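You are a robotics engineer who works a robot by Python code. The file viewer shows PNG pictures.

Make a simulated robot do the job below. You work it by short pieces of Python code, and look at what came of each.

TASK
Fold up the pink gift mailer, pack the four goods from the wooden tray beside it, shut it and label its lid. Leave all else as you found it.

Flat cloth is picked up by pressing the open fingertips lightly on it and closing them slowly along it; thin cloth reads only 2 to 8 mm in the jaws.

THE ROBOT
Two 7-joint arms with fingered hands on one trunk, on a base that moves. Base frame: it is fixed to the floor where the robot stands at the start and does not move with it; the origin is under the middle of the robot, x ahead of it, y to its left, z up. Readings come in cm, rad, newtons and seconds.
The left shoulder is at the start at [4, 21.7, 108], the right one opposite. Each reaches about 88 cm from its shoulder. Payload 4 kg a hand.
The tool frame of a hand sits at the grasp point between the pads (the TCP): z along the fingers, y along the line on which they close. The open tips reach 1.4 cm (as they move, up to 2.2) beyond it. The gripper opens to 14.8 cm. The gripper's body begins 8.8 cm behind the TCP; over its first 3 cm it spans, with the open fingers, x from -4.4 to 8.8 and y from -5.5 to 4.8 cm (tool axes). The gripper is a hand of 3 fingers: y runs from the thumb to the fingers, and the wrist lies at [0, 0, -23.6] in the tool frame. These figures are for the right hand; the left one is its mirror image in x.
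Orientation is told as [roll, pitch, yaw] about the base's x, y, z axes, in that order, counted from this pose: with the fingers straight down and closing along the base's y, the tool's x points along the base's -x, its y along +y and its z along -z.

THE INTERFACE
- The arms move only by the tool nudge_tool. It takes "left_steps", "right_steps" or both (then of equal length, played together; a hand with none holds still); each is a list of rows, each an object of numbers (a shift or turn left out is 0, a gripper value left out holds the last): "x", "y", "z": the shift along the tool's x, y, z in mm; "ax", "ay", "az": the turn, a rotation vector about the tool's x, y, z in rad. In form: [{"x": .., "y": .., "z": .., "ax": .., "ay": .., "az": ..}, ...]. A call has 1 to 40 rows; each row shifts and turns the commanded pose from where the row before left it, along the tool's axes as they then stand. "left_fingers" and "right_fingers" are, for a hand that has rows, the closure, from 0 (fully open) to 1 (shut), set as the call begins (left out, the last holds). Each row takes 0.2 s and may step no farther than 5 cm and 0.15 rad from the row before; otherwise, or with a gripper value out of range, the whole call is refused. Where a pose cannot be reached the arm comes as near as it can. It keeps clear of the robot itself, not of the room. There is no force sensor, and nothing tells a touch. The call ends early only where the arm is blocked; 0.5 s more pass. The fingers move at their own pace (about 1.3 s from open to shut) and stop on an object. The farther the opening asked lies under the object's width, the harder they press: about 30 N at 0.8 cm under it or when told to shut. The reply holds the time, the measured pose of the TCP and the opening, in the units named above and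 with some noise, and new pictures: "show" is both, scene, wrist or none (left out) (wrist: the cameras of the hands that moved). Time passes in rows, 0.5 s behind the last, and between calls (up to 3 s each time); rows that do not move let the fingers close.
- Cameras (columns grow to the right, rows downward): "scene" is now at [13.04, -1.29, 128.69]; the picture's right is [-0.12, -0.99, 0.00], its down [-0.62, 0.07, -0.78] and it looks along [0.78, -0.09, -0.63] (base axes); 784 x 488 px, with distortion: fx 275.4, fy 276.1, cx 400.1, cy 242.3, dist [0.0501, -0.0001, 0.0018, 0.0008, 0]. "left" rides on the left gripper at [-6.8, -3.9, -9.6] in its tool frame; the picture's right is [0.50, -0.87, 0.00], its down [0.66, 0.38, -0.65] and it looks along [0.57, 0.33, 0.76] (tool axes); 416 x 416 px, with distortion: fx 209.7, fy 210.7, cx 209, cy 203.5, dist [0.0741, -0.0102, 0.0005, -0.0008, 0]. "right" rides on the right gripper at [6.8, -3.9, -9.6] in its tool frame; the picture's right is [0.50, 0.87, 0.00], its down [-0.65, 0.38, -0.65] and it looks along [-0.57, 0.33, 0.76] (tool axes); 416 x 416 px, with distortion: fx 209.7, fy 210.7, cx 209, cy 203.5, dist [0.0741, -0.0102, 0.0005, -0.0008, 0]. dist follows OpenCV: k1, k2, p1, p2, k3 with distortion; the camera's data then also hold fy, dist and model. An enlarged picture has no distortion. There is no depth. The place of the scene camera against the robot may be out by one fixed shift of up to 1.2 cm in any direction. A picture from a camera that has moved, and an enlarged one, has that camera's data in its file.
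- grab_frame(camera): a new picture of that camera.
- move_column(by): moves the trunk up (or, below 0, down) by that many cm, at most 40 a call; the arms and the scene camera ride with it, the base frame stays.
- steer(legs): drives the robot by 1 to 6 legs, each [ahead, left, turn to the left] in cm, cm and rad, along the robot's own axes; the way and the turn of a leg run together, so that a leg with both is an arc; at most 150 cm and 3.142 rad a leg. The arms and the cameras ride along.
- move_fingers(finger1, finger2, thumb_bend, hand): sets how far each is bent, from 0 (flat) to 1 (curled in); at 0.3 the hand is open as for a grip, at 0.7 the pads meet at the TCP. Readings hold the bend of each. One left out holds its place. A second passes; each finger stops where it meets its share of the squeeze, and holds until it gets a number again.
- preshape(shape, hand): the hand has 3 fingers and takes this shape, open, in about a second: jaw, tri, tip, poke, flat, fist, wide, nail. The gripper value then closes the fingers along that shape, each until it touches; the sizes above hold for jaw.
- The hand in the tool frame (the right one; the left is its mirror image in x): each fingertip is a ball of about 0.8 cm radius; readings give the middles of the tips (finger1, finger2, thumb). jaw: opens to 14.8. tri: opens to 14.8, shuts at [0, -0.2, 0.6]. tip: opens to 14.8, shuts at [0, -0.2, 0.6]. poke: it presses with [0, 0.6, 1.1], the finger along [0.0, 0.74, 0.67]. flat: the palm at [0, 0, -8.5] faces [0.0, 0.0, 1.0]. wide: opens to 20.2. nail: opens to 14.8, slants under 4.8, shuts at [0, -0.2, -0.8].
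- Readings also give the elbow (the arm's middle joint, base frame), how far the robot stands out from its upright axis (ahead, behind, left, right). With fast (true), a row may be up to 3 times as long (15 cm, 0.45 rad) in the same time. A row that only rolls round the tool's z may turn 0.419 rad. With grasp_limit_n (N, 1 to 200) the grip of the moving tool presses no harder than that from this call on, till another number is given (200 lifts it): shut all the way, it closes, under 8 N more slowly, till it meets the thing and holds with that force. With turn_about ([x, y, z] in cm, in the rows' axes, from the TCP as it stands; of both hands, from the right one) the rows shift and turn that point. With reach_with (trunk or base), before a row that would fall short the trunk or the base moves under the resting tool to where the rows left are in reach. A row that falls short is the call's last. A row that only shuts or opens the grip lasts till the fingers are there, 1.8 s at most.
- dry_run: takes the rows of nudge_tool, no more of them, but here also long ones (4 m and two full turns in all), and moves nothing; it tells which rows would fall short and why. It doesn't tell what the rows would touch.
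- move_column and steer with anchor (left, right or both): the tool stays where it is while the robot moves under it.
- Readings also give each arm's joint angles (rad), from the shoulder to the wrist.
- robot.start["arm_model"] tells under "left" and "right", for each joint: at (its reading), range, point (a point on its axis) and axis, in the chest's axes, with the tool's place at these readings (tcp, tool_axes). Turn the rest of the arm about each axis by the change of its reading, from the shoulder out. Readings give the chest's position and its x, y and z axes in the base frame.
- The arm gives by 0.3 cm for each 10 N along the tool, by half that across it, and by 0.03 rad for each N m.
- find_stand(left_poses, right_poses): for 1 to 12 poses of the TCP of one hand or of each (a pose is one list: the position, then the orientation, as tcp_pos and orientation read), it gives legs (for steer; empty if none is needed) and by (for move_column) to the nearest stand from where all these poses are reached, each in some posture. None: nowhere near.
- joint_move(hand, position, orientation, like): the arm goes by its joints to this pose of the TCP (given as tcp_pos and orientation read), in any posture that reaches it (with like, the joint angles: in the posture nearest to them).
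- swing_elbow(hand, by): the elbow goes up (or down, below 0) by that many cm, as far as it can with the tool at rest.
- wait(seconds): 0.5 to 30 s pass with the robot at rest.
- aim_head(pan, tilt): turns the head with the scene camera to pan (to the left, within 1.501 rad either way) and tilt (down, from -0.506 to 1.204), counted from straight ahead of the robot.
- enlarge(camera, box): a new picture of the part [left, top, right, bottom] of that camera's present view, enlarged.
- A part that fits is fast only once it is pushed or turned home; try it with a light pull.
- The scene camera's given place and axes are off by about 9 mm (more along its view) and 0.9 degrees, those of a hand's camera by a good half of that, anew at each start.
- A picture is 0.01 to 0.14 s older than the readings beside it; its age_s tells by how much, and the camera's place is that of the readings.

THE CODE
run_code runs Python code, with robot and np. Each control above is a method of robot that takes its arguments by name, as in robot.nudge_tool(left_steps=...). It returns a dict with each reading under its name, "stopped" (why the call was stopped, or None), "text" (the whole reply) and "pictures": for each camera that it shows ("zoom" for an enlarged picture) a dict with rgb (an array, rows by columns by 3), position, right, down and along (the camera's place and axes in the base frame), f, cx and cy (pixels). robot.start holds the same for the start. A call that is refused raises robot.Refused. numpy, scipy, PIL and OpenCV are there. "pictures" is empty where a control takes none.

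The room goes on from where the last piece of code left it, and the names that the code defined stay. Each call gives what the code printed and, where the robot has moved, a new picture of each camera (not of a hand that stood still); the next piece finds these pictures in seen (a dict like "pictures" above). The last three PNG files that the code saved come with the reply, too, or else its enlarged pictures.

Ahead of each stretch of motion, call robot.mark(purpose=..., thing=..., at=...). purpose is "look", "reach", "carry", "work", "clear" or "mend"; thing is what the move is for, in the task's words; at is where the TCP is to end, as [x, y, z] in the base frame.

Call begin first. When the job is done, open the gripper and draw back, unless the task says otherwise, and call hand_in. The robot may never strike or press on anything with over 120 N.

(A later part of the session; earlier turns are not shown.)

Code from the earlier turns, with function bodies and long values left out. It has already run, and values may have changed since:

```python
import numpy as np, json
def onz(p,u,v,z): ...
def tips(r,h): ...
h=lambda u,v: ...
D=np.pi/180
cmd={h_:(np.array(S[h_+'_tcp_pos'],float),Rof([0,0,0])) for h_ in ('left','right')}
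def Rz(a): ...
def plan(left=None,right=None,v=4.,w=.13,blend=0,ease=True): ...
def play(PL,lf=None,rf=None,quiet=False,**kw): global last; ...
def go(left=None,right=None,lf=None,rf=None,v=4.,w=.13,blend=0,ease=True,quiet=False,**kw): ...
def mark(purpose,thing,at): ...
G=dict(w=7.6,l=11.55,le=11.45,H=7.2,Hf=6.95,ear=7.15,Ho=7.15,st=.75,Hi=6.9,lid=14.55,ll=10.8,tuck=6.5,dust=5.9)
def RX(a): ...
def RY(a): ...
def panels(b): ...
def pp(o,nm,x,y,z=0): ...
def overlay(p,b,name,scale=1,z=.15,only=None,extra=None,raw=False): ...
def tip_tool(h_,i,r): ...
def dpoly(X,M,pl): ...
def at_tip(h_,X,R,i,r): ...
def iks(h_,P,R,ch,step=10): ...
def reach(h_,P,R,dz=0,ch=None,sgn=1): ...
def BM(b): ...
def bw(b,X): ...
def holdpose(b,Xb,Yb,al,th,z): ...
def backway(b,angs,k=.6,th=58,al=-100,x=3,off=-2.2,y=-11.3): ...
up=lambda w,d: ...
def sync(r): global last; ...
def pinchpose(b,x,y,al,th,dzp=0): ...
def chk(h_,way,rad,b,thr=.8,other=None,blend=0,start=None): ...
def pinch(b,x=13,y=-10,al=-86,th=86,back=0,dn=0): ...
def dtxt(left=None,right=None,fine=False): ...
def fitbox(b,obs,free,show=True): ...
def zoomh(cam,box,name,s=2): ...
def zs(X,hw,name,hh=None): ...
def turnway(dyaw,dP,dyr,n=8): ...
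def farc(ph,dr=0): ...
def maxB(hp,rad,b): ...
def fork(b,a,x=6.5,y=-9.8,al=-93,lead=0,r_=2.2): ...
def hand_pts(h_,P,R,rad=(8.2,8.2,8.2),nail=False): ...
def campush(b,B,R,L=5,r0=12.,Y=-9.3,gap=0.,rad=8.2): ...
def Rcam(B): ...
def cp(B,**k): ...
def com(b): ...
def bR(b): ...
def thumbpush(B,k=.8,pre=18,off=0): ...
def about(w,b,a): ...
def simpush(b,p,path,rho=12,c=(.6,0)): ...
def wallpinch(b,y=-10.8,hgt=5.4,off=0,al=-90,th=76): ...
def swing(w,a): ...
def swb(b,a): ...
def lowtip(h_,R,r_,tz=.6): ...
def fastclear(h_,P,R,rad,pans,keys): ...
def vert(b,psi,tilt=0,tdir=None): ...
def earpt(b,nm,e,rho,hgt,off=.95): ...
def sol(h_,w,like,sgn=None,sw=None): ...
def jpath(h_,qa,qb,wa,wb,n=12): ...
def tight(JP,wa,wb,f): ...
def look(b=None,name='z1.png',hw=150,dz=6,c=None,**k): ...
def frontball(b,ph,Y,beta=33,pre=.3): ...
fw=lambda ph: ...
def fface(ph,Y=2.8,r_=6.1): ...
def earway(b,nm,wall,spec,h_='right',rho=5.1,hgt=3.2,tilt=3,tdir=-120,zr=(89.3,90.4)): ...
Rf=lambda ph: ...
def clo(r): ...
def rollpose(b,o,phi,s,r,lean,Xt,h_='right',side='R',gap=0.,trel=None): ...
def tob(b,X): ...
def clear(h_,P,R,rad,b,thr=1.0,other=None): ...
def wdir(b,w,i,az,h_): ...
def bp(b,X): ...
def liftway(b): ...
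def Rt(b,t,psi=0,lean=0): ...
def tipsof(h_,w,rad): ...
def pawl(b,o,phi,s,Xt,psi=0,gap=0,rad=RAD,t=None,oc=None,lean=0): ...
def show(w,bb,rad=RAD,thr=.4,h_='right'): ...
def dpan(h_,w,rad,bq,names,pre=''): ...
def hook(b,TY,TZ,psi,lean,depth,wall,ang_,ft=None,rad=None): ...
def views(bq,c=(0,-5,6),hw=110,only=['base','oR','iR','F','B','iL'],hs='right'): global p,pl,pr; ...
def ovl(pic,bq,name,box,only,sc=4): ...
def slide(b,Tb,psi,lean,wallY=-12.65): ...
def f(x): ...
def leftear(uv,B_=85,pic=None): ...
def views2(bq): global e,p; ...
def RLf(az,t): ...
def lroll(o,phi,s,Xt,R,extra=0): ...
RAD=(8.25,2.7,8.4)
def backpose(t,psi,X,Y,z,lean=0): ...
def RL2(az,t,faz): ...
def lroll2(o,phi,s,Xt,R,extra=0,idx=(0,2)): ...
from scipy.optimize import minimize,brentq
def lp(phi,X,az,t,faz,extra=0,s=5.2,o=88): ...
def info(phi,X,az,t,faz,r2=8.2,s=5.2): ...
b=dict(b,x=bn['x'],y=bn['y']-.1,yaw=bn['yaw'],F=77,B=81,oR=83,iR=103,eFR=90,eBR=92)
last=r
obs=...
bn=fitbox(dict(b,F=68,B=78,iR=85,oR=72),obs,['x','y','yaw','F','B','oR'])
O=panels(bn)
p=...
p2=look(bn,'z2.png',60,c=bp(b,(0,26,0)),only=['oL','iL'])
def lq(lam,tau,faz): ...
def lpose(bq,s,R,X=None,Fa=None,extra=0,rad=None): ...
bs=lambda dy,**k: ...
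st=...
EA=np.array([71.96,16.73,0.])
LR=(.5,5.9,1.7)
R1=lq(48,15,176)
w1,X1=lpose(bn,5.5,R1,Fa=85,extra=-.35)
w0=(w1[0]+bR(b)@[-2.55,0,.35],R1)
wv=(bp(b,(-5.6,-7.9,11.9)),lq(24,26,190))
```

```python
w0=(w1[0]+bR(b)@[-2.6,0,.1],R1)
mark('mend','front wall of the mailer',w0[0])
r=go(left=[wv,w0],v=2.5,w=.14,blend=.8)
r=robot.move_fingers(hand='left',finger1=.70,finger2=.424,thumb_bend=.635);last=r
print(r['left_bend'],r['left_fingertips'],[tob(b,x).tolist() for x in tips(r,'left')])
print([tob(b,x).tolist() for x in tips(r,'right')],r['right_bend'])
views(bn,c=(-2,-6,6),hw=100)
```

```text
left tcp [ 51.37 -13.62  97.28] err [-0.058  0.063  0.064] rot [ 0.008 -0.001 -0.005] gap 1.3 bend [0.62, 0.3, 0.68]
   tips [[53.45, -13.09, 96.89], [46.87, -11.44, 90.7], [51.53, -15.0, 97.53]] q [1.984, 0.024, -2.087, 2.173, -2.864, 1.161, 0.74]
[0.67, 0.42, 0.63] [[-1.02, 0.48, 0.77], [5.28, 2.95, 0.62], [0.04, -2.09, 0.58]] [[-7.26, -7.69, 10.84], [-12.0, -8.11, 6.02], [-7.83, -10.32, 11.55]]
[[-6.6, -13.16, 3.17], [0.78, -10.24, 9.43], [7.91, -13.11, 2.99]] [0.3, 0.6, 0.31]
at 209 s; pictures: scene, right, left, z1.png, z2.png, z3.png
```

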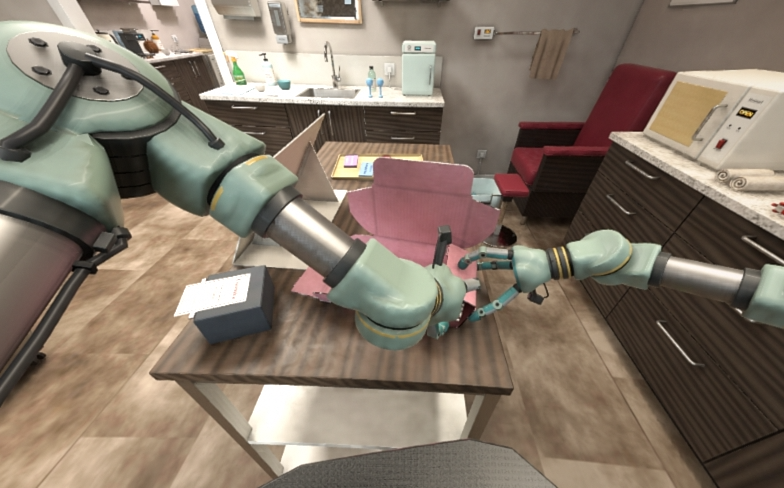

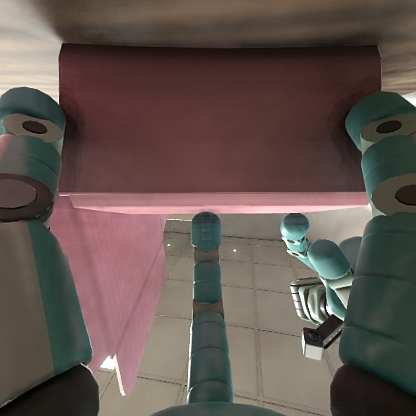

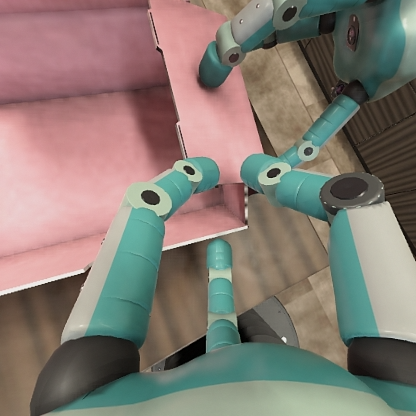

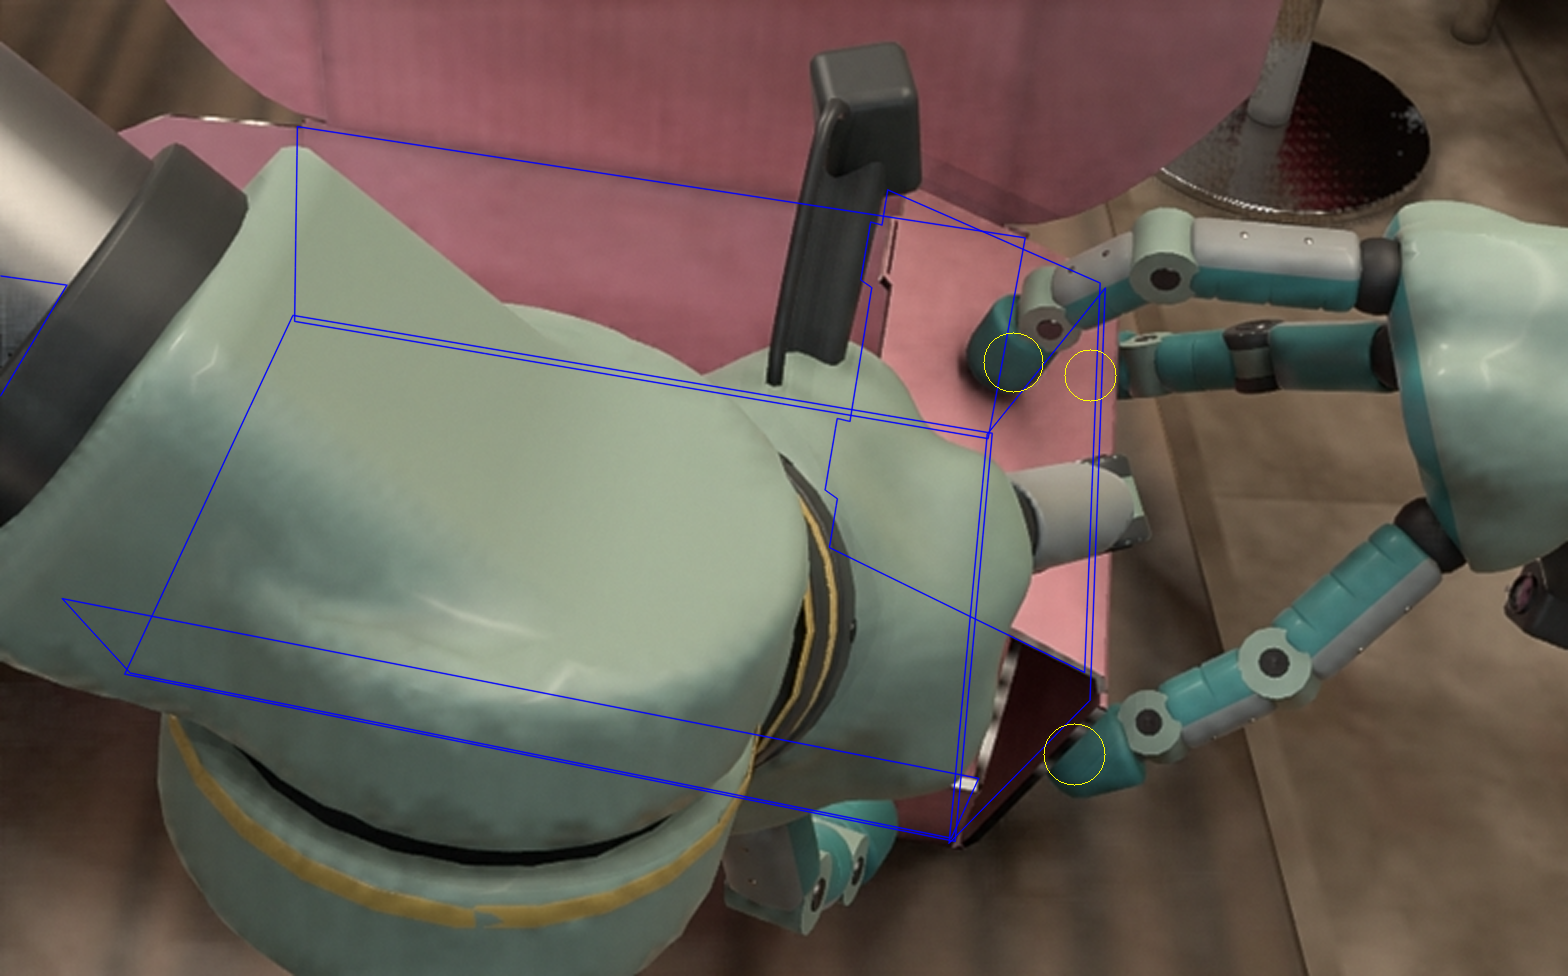

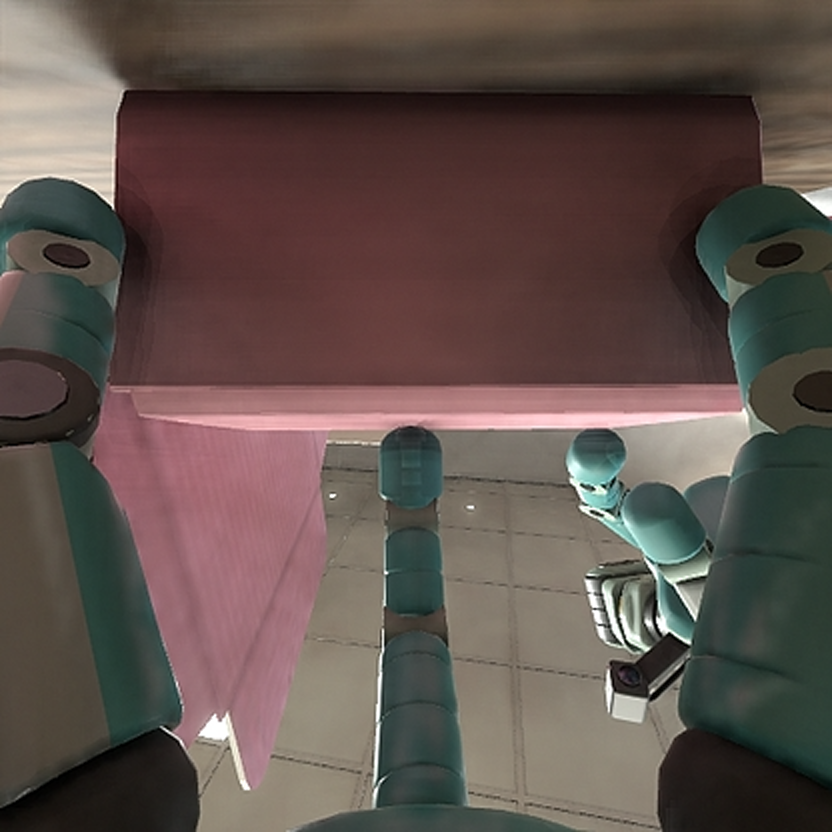

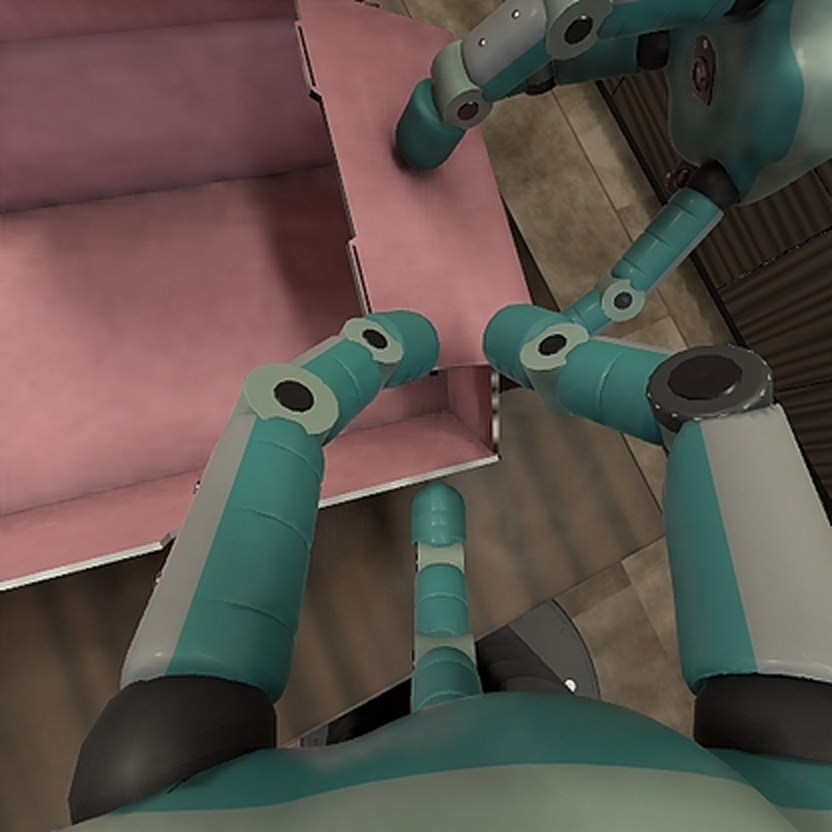

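```python
LR=(1.13,6.05,2.09)
st=[(dict(bn),5.2,(47,16,177),-.3,82),(bs(.7,oR=76,iR=96,B=78),4.9,(40,21,181),0,85),(bs(.4,oR=81,iR=102,B=79),4.8,(30,27,186),0,86)]
way=[]
for bq,s,o_,ex,Fa in st:
    w,X=lpose(bq,s,lq(*o_),Fa=Fa,extra=ex);way.append(w)
    print(round(X,2),tob(b,w[0]),[tob(b,x).tolist() for x in tipsof('left',w,LR)],clear('left',*w,LR,dict(bq,F=Fa),.7,other=(*cmd['right'],RAD)))
print(dtxt(left=way,fine=True))
mark('work','front wall and right inner wall of the mailer',way[-1][0])
r=go(left=way,v=1.0,w=.07,blend=.4)
print([tob(b,x).tolist() for x in tips(r,'left')],[tob(b,x).tolist() for x in tips(r,'right')],r['right_bend'])
views(bs(.4,oR=81,iR=102,B=79,F=86),c=(-2,-6,6),hw=100)
```

```text
-4.75 [-5.86 -9.11 10.53] [[-4.83, -8.36, 10.41], [-9.5, -8.97, 5.66], [-5.17, -11.06, 11.18]] {'F': ('f1t', -0.01), 'iR': ('f0t', 0.3)}
-3.76 [-4.77 -8.15  9.53] [[-3.76, -7.44, 9.18], [-9.07, -8.46, 5.24], [-4.0, -10.04, 10.29]] {'F': ('f1t', -0.03), 'iR': ('f0t', 0.0)}
-3.04 [-3.94 -7.57  8.96] [[-3.04, -6.92, 8.32], [-9.03, -8.41, 5.73], [-2.99, -9.35, 9.77]] {'F': ('f1t', -0.01), 'iR': ('f0t', 0.0)}
every row is in reach
left tcp [ 55.86 -14.41  95.47] err [-0.014  0.13   0.214] rot [ 0.005 -0.005  0.003] gap 0.49 bend [0.72, 0.42, 0.63]
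   tips [[56.57, -14.64, 95.4], [50.98, -13.21, 92.04], [56.07, -16.41, 96.29]] q [1.974, 0.099, -2.154, 1.803, -1.948, 0.445, 0.421]
[[-3.25, -7.41, 9.1], [-8.99, -8.06, 5.74], [-3.09, -9.25, 9.99]] [[-6.65, -13.13, 3.21], [0.74, -10.23, 9.45], [7.89, -13.09, 3.02]] [0.3, 0.6, 0.31]
at 212 s; pictures: scene, left, z1.png, z2.png, z3.png
```

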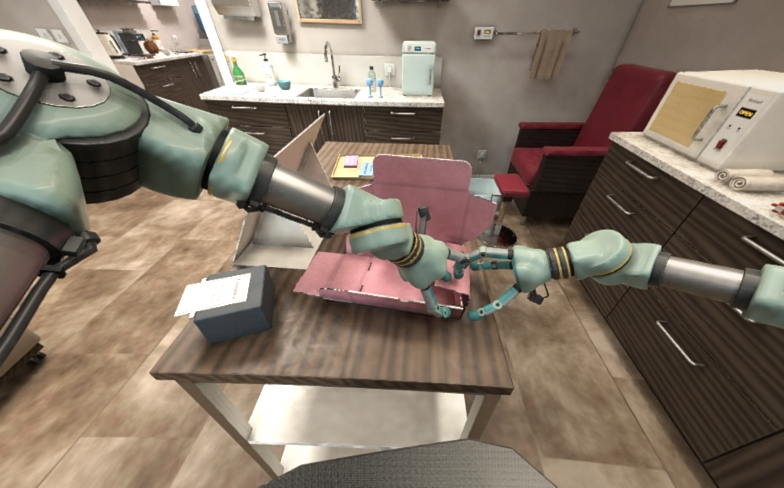

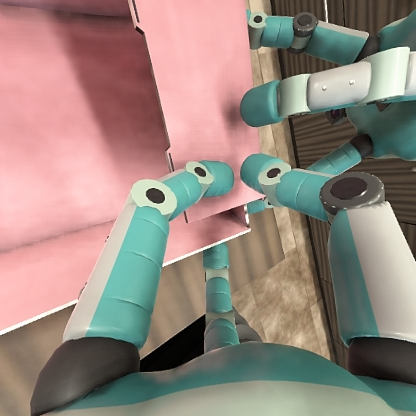

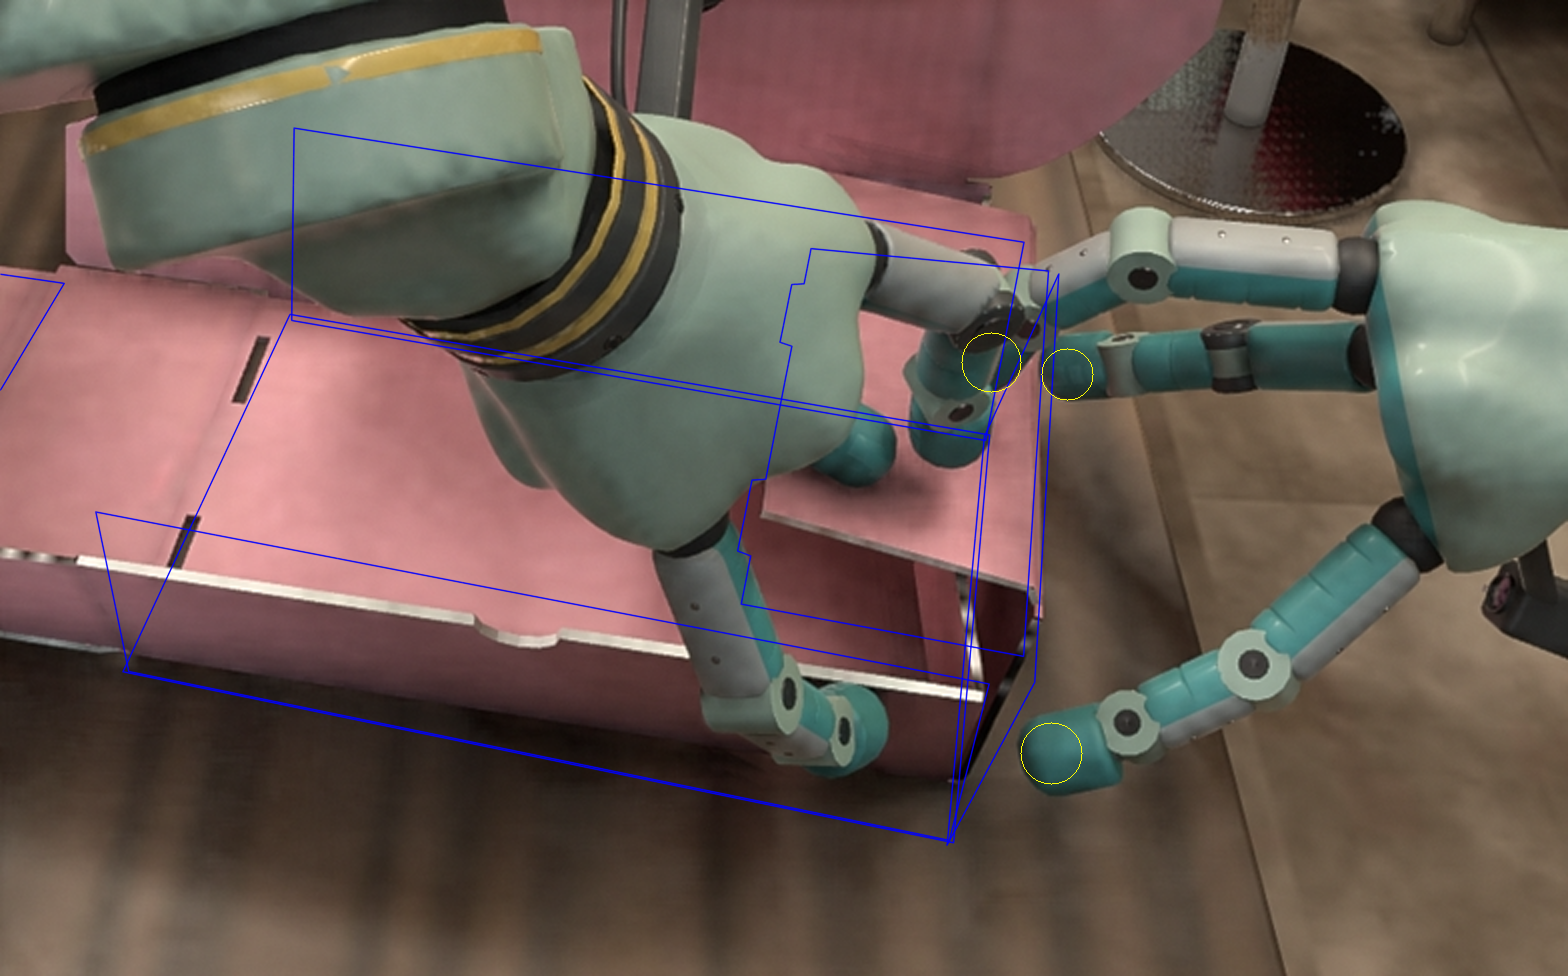

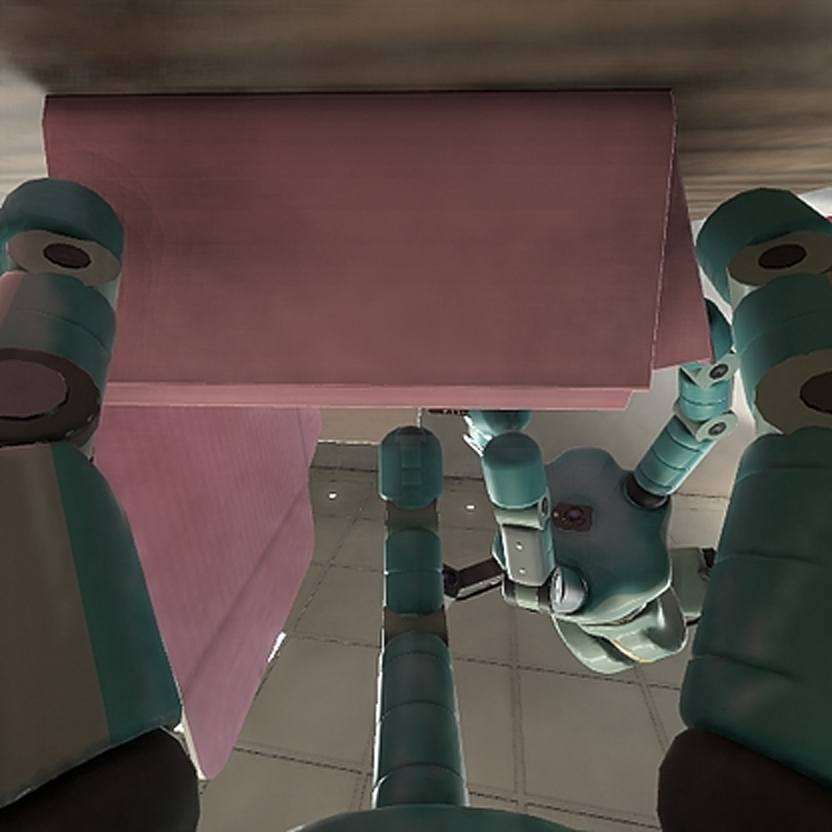

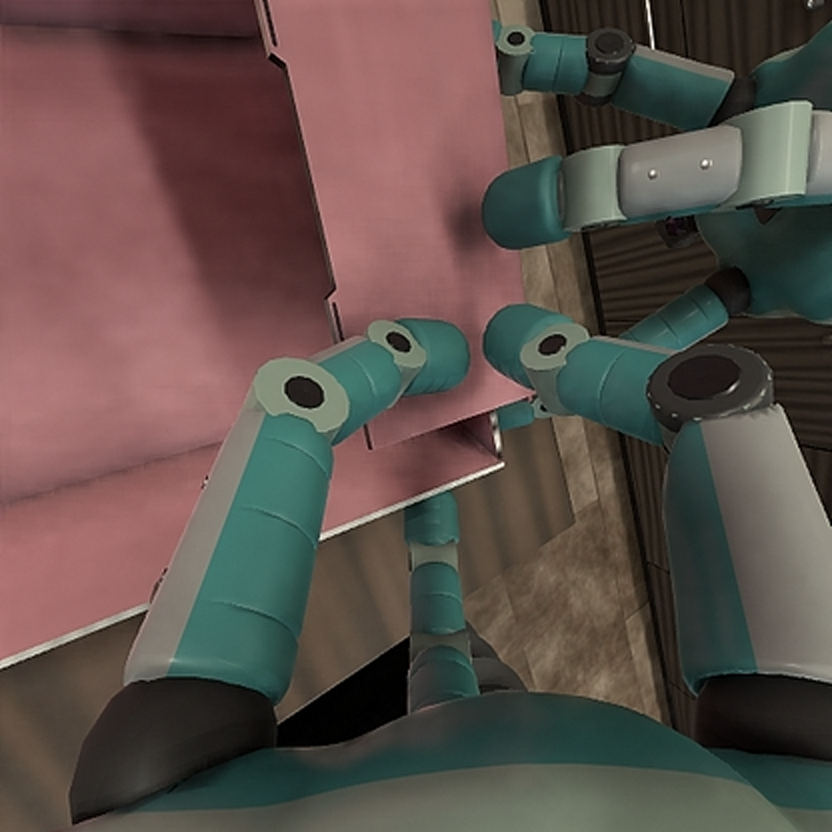

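```python
obs=[(p,'F',G['Hf'],G['le'],h(984,695),0),(p,'F',G['Hf'],-G['le'],h(78,562),0),(p,'F',0,G['le'],h(957,782),-.15),(p,'F',0,-G['le'],h(130,655),-.15),
(p,'B',G['H'],-G['le'],h(990,187),0),(p,'oL',G['Ho'],-7.7,h(58,265),.15),(p,'iR',G['Hi'],-7.03,h(762,513),-.15),
(p,'iR',0,-7.3,h(1032,583),-.15),(p,'iR',0,7.3,h(1030,215),-.15),(p,'oR',G['Ho'],-7.7,h(1042,617),-.15)]
bn=fitbox(dict(b,F=78,B=78,iR=100,oR=82),obs,['x','y','yaw','F','B','oR','iR'])
print(tob(b,[bn['x'],bn['y'],bn['z']]))
print([tob(bn,x).tolist() for x in tips(last,'left')],[tob(bn,x).tolist() for x in tips(last,'right')])
p=look(bn,'z1.png',75,c=bp(bn,(0,-9,6)),extra=list(tips(last,'right'))+list(tips(last,'left')),only=['base','oR','iR','F','B','eFR'])
p2=look(bn,'z2.png',60,c=bp(b,(0,26,0)),only=['oL','iL'])
pr=zoomh('right',[0,0,416,416],'z3.png');overlay(pr,bn,'z3.png',2,z=-.15,only=['oR','F','B','lid','dR'])
```

```text
{'x': 63.93, 'y': -8.45, 'yaw': -17.48, 'F': 69.57, 'B': 76.5, 'oR': 79.63, 'iR': 93.39} res [ 0.5  0.3  0.1 -0.3 -4.6  0.9  0.4  1.6 -0.2  0.   3.6  1.4 -1.3 -0.7 -0.2 -1.  -2.1 -1.1  4.   0.2]
[1.43 0.99 0.  ]
[[-5.16, -8.11, 9.1], [-10.92, -8.43, 5.74], [-5.1, -9.96, 9.99]] [[-8.88, -13.63, 3.21], [-1.33, -11.16, 9.45], [5.64, -14.42, 3.02]]
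at 212 s; pictures: z1.png, z2.png, z3.png
```

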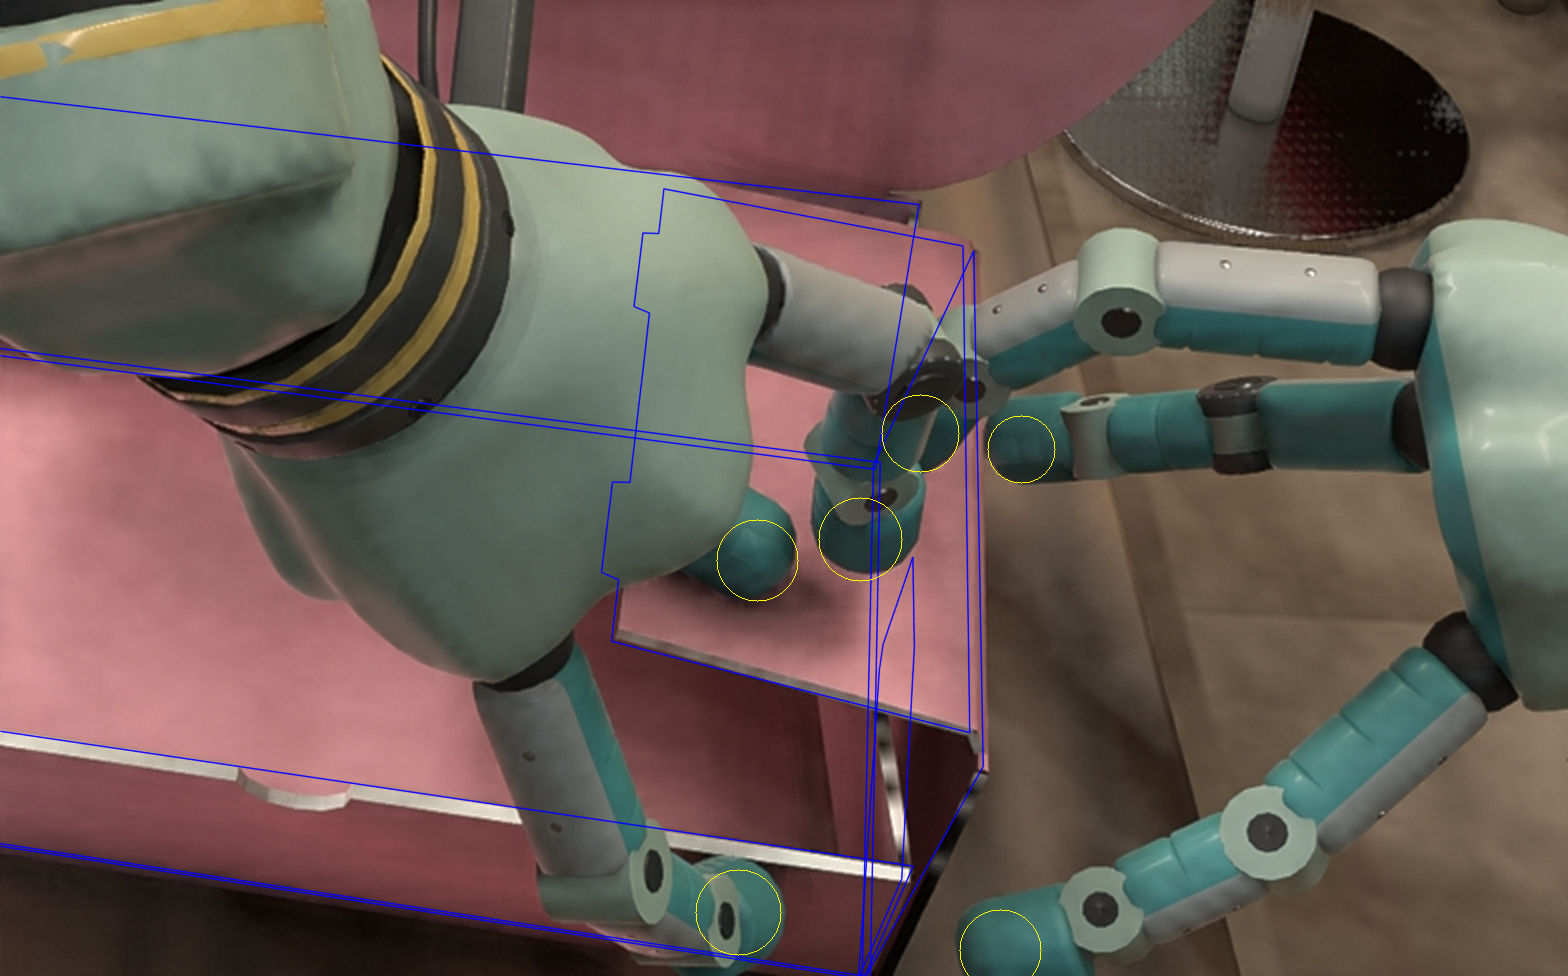

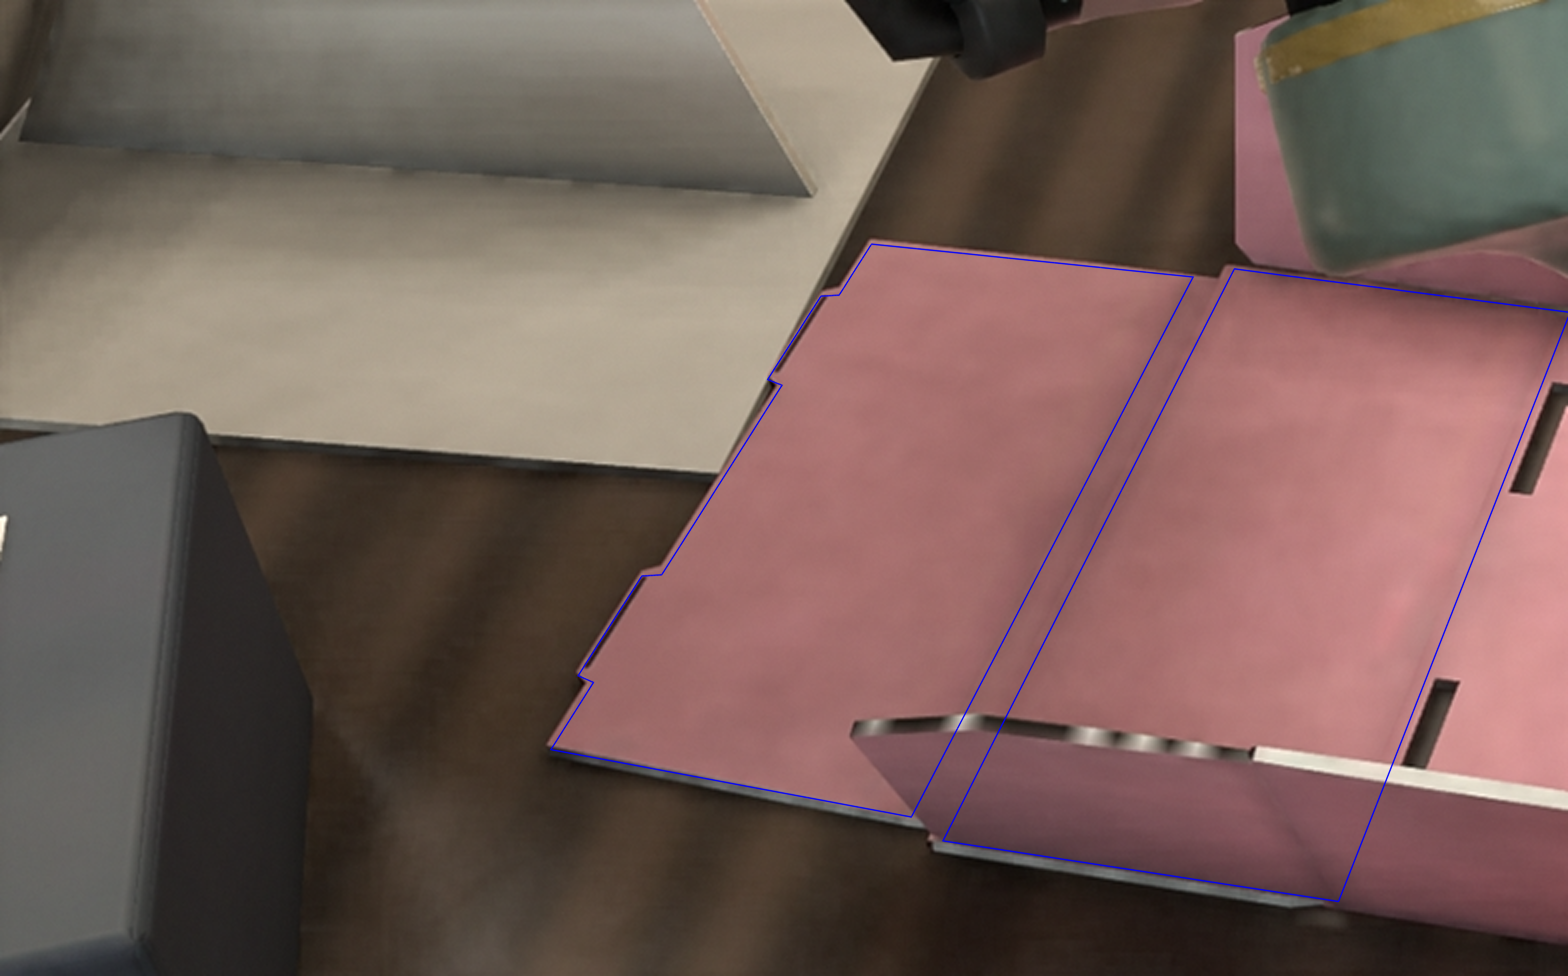

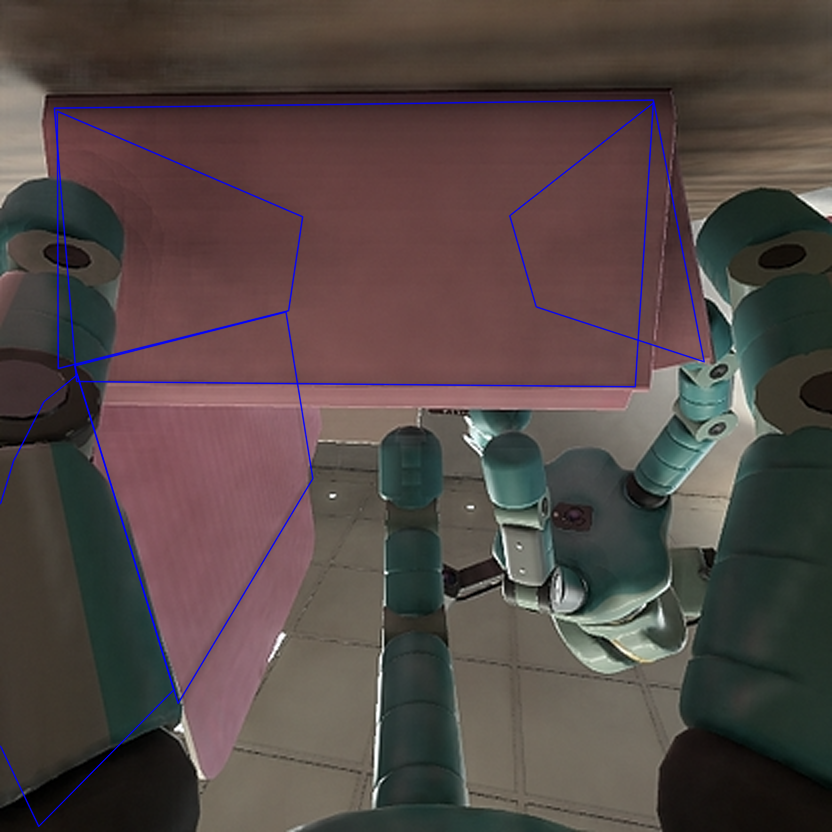

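```python
def thumbpose(bq,T,psi,t=66,rad=RAD): return at_tip('right',bp(bq,T),Rt(bq,t,psi),2,rad[2])
e0=thumbpose(bn,(10.1,-14.2,4.1),1);e1=thumbpose(bn,(10.25,-10.2,4.4),16)
e2=thumbpose(b,(8.45,-9.35,4.4),15.2)
b2=bs(1.0,F=88,B=88,oR=80,iR=95,eFR=98,eBR=95)
for w,bq in ((e0,bn),(e1,bn),(e2,b2)):
    print([tob(bq,x).tolist() for x in tipsof('right',w,RAD)],clear('right',*w,RAD,bq,.8,other=(*cmd['left'],LR)))
print(chk('right',[e0,e1],RAD,bn,.7,other=(*cmd['left'],LR),blend=.4))
print(dtxt(right=[e0,e1,e2],fine=True))
```

```text
[[-4.32, -14.42, 4.17], [2.78, -11.52, 10.4], [10.1, -14.2, 4.1]] {}
[[-3.62, -14.15, 4.47], [2.48, -9.51, 10.7], [10.25, -10.2, 4.4]] {'B': ('f2t', 0.52), 'eBR': ('f2d', 0.56), 'oR': ('f0t', 0.8)}
[[-5.47, -14.1, 4.47], [0.69, -9.55, 10.7], [8.45, -10.35, 4.4]] {'B': ('f2t', -0.33), 'eBR': ('f2d', -0.17), 'oR': ('f2m', -0.18), 'sR': ('f2m', 0.35)}
{'B': ('f2t', 0.52, 8, [63.4, -19.9, 94.8]), 'eBR': ('f2d', 0.55, 7, [63.2, -20.3, 94.7])}
every row is in reach
at 212 s; pictures: scene
```

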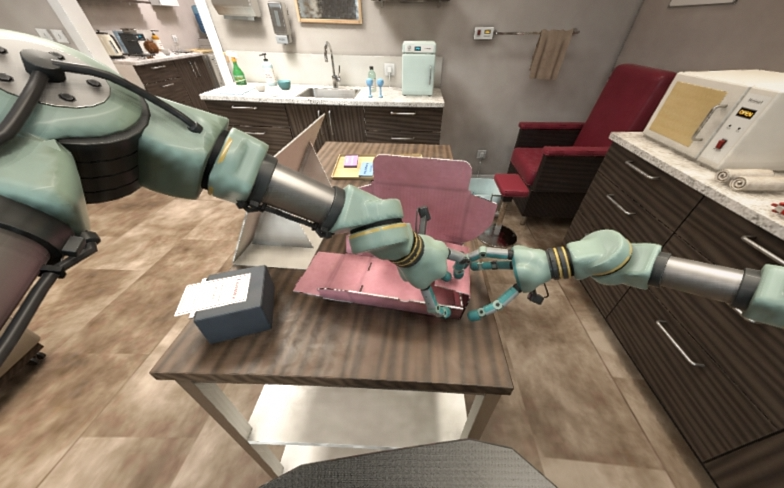

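```python
e2=thumbpose(b,(8.45,-9.2,4.4),16)
mark('work','back wall of the mailer',e2[0])
PL1=plan(None,[e0,e1],2.5,.1,.5);c0=cmd['right'];cmd['right']=e1;PL2=plan(None,[e2],.7,.05);cmd['right']=c0
r=play({'right':PL1['right']+PL2['right']})
print([tob(b,x).tolist() for x in tips(r,'left')],[tob(b,x).tolist() for x in tips(r,'right')],r['right_bend'],r['left_bend'])
views(b2,c=(-2,-6,6),hw=100)
```

```text
right tcp [ 59.66 -18.75  94.58] err [-0.067 -0.053 -0.201] rot [ 0.002 -0.004  0.004] gap 13.13 bend [0.3, 0.6, 0.31]
   tips [[52.53, -19.31, 90.56], [60.14, -17.16, 96.86], [67.05, -20.74, 90.4]] q [1.346, 0.984, -1.581, 1.475, -0.778, 1.119, 0.25]
[[-3.24, -7.2, 8.77], [-8.9, -8.16, 5.86], [-3.14, -9.25, 9.94]] [[-5.38, -13.21, 4.26], [0.98, -8.51, 10.56], [8.71, -9.4, 4.1]] [0.3, 0.6, 0.31] [0.7, 0.42, 0.63]
at 216 s; pictures: scene, right, z1.png, z2.png, z3.png
```

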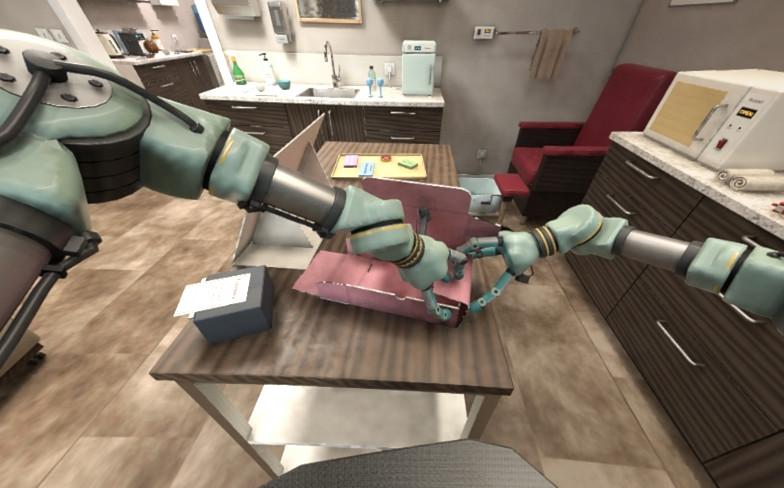

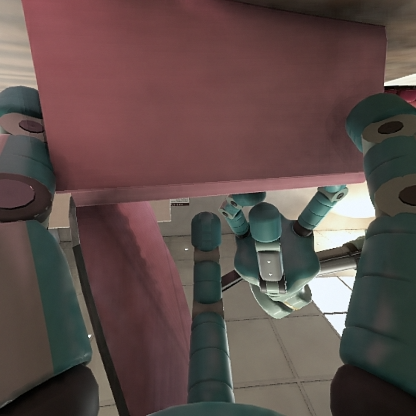

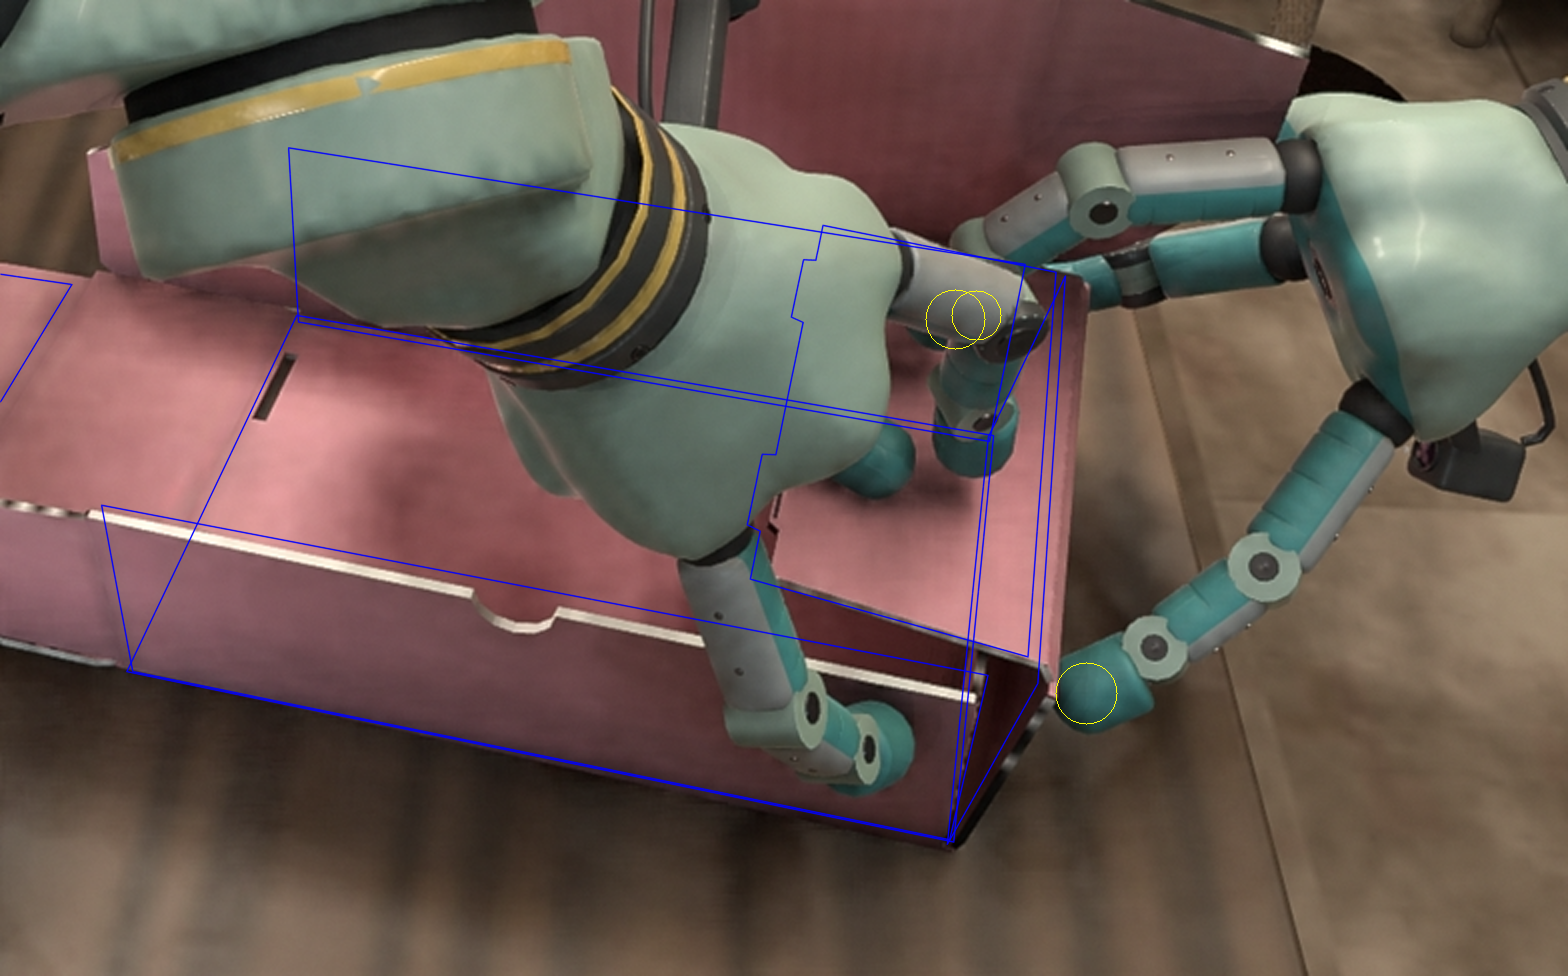

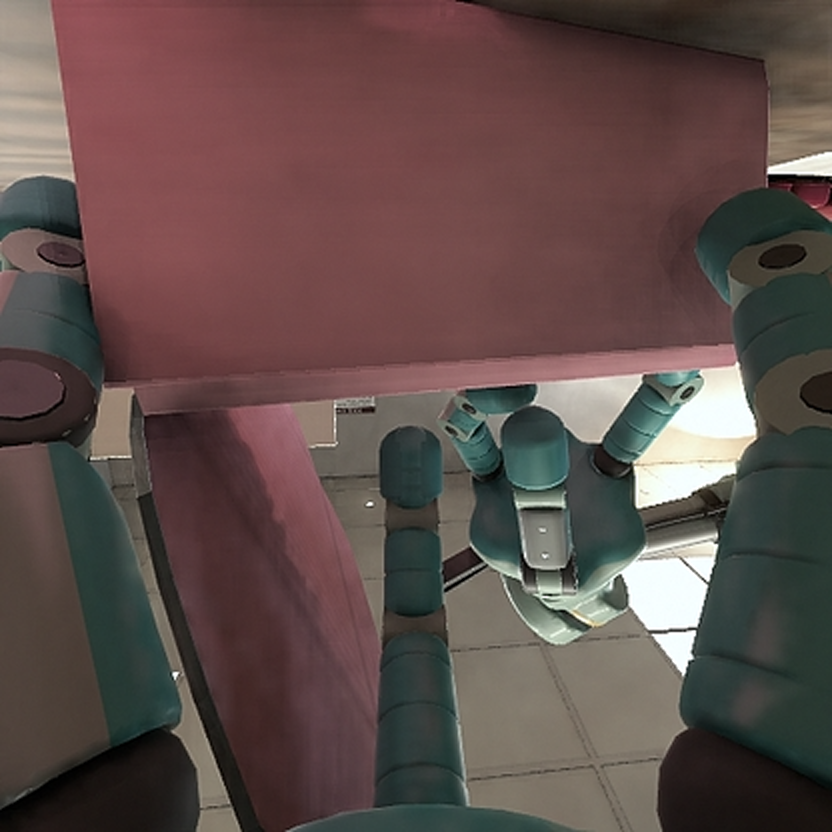

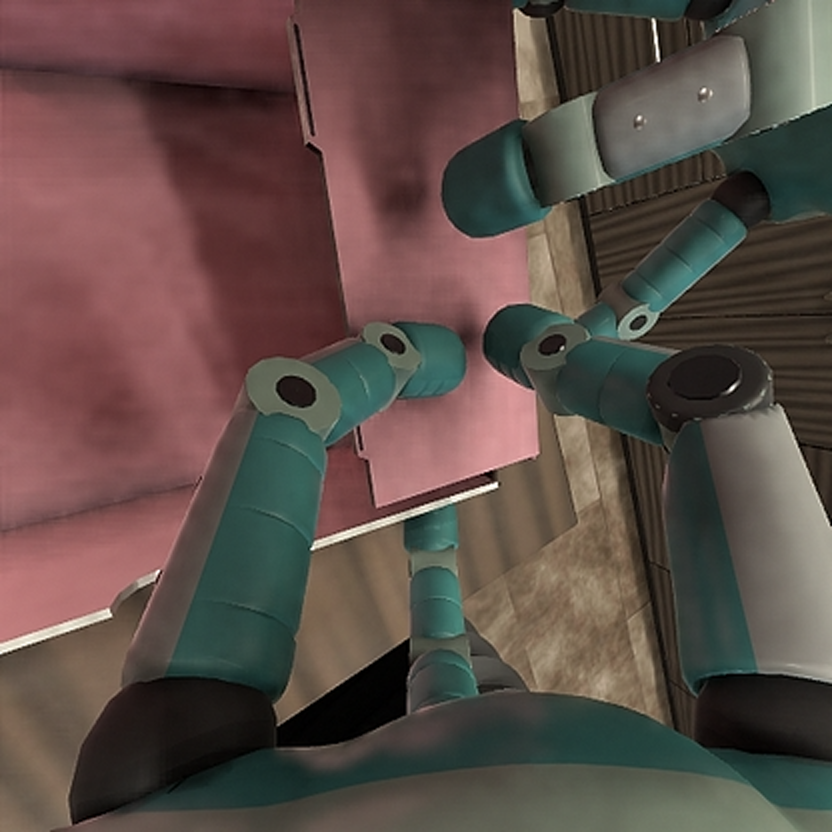

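```python
obs=[(p,'F',G['Hf'],G['le'],h(975,698),0),(p,'F',G['Hf'],-G['le'],h(88,513),0),(p,'F',0,G['le'],h(950,848),-.15),(p,'F',0,-G['le'],h(122,668),-.15),
(p,'eBL',7.15,-5.3,h(88,152),0),(p,'eBL',6.75,-.3,h(112,275),.15),(p,'oL',G['Ho'],-7.7,h(98,272),.15),(p,'iR',G['Hi'],-7.03,h(778,580),-.15),
(p,'iR',0,-7.3,h(1046,665),-.15),(p,'iR',0,7.3,h(1083,280),-.15),(p,'oR',G['Ho'],-7.7,h(1058,697),-.15)]
bn=fitbox(dict(b2,F=85,B=88,iR=90,oR=76),obs,['x','y','yaw','F','B','oR','iR'])
print(tob(b,[bn['x'],bn['y'],bn['z']]))
print([tob(bn,x).tolist() for x in tips(last,'left')],[tob(bn,x).tolist() for x in tips(last,'right')])
print(clear('right',*cmd['right'],RAD,bn,.6))
p=look(bn,'z1.png',140,c=bp(bn,(3,0,10)),only=['base','oR','iR','F','B','eBL','lid','dR','tuck'])
overlay(pr,bn,'z2.png',2,z=-.15,only=['oR','lid','dR'])
```

```text
{'x': 62.68, 'y': -7.86, 'yaw': -21.73, 'F': 84.44, 'B': 88.13, 'oR': 74.67, 'iR': 99.84} res [ 0.3 -0.3  0.1  0.3 -5.4  1.9  1.2  1.7  0.5  0.3  0.5  0.3  1.8  0.7 -3.6 -1.2  1.6 -2.1 -0.5 -2.6  4.   1.4]
[0.05 1.09 0.  ]
[[-3.15, -8.34, 8.77], [-8.8, -9.4, 5.86], [-3.02, -10.39, 9.94]] [[-5.19, -14.39, 4.26], [1.08, -9.58, 10.56], [8.83, -10.35, 4.1]]
{'B': ('f2t', -0.21), 'eBR': ('f2d', -0.01), 'oR': ('f2m', -0.27), 'sR': ('f2m', 0.12), 'iR': ('f2m', 0.5)}
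at 216 s; pictures: z1.png, z2.png
```

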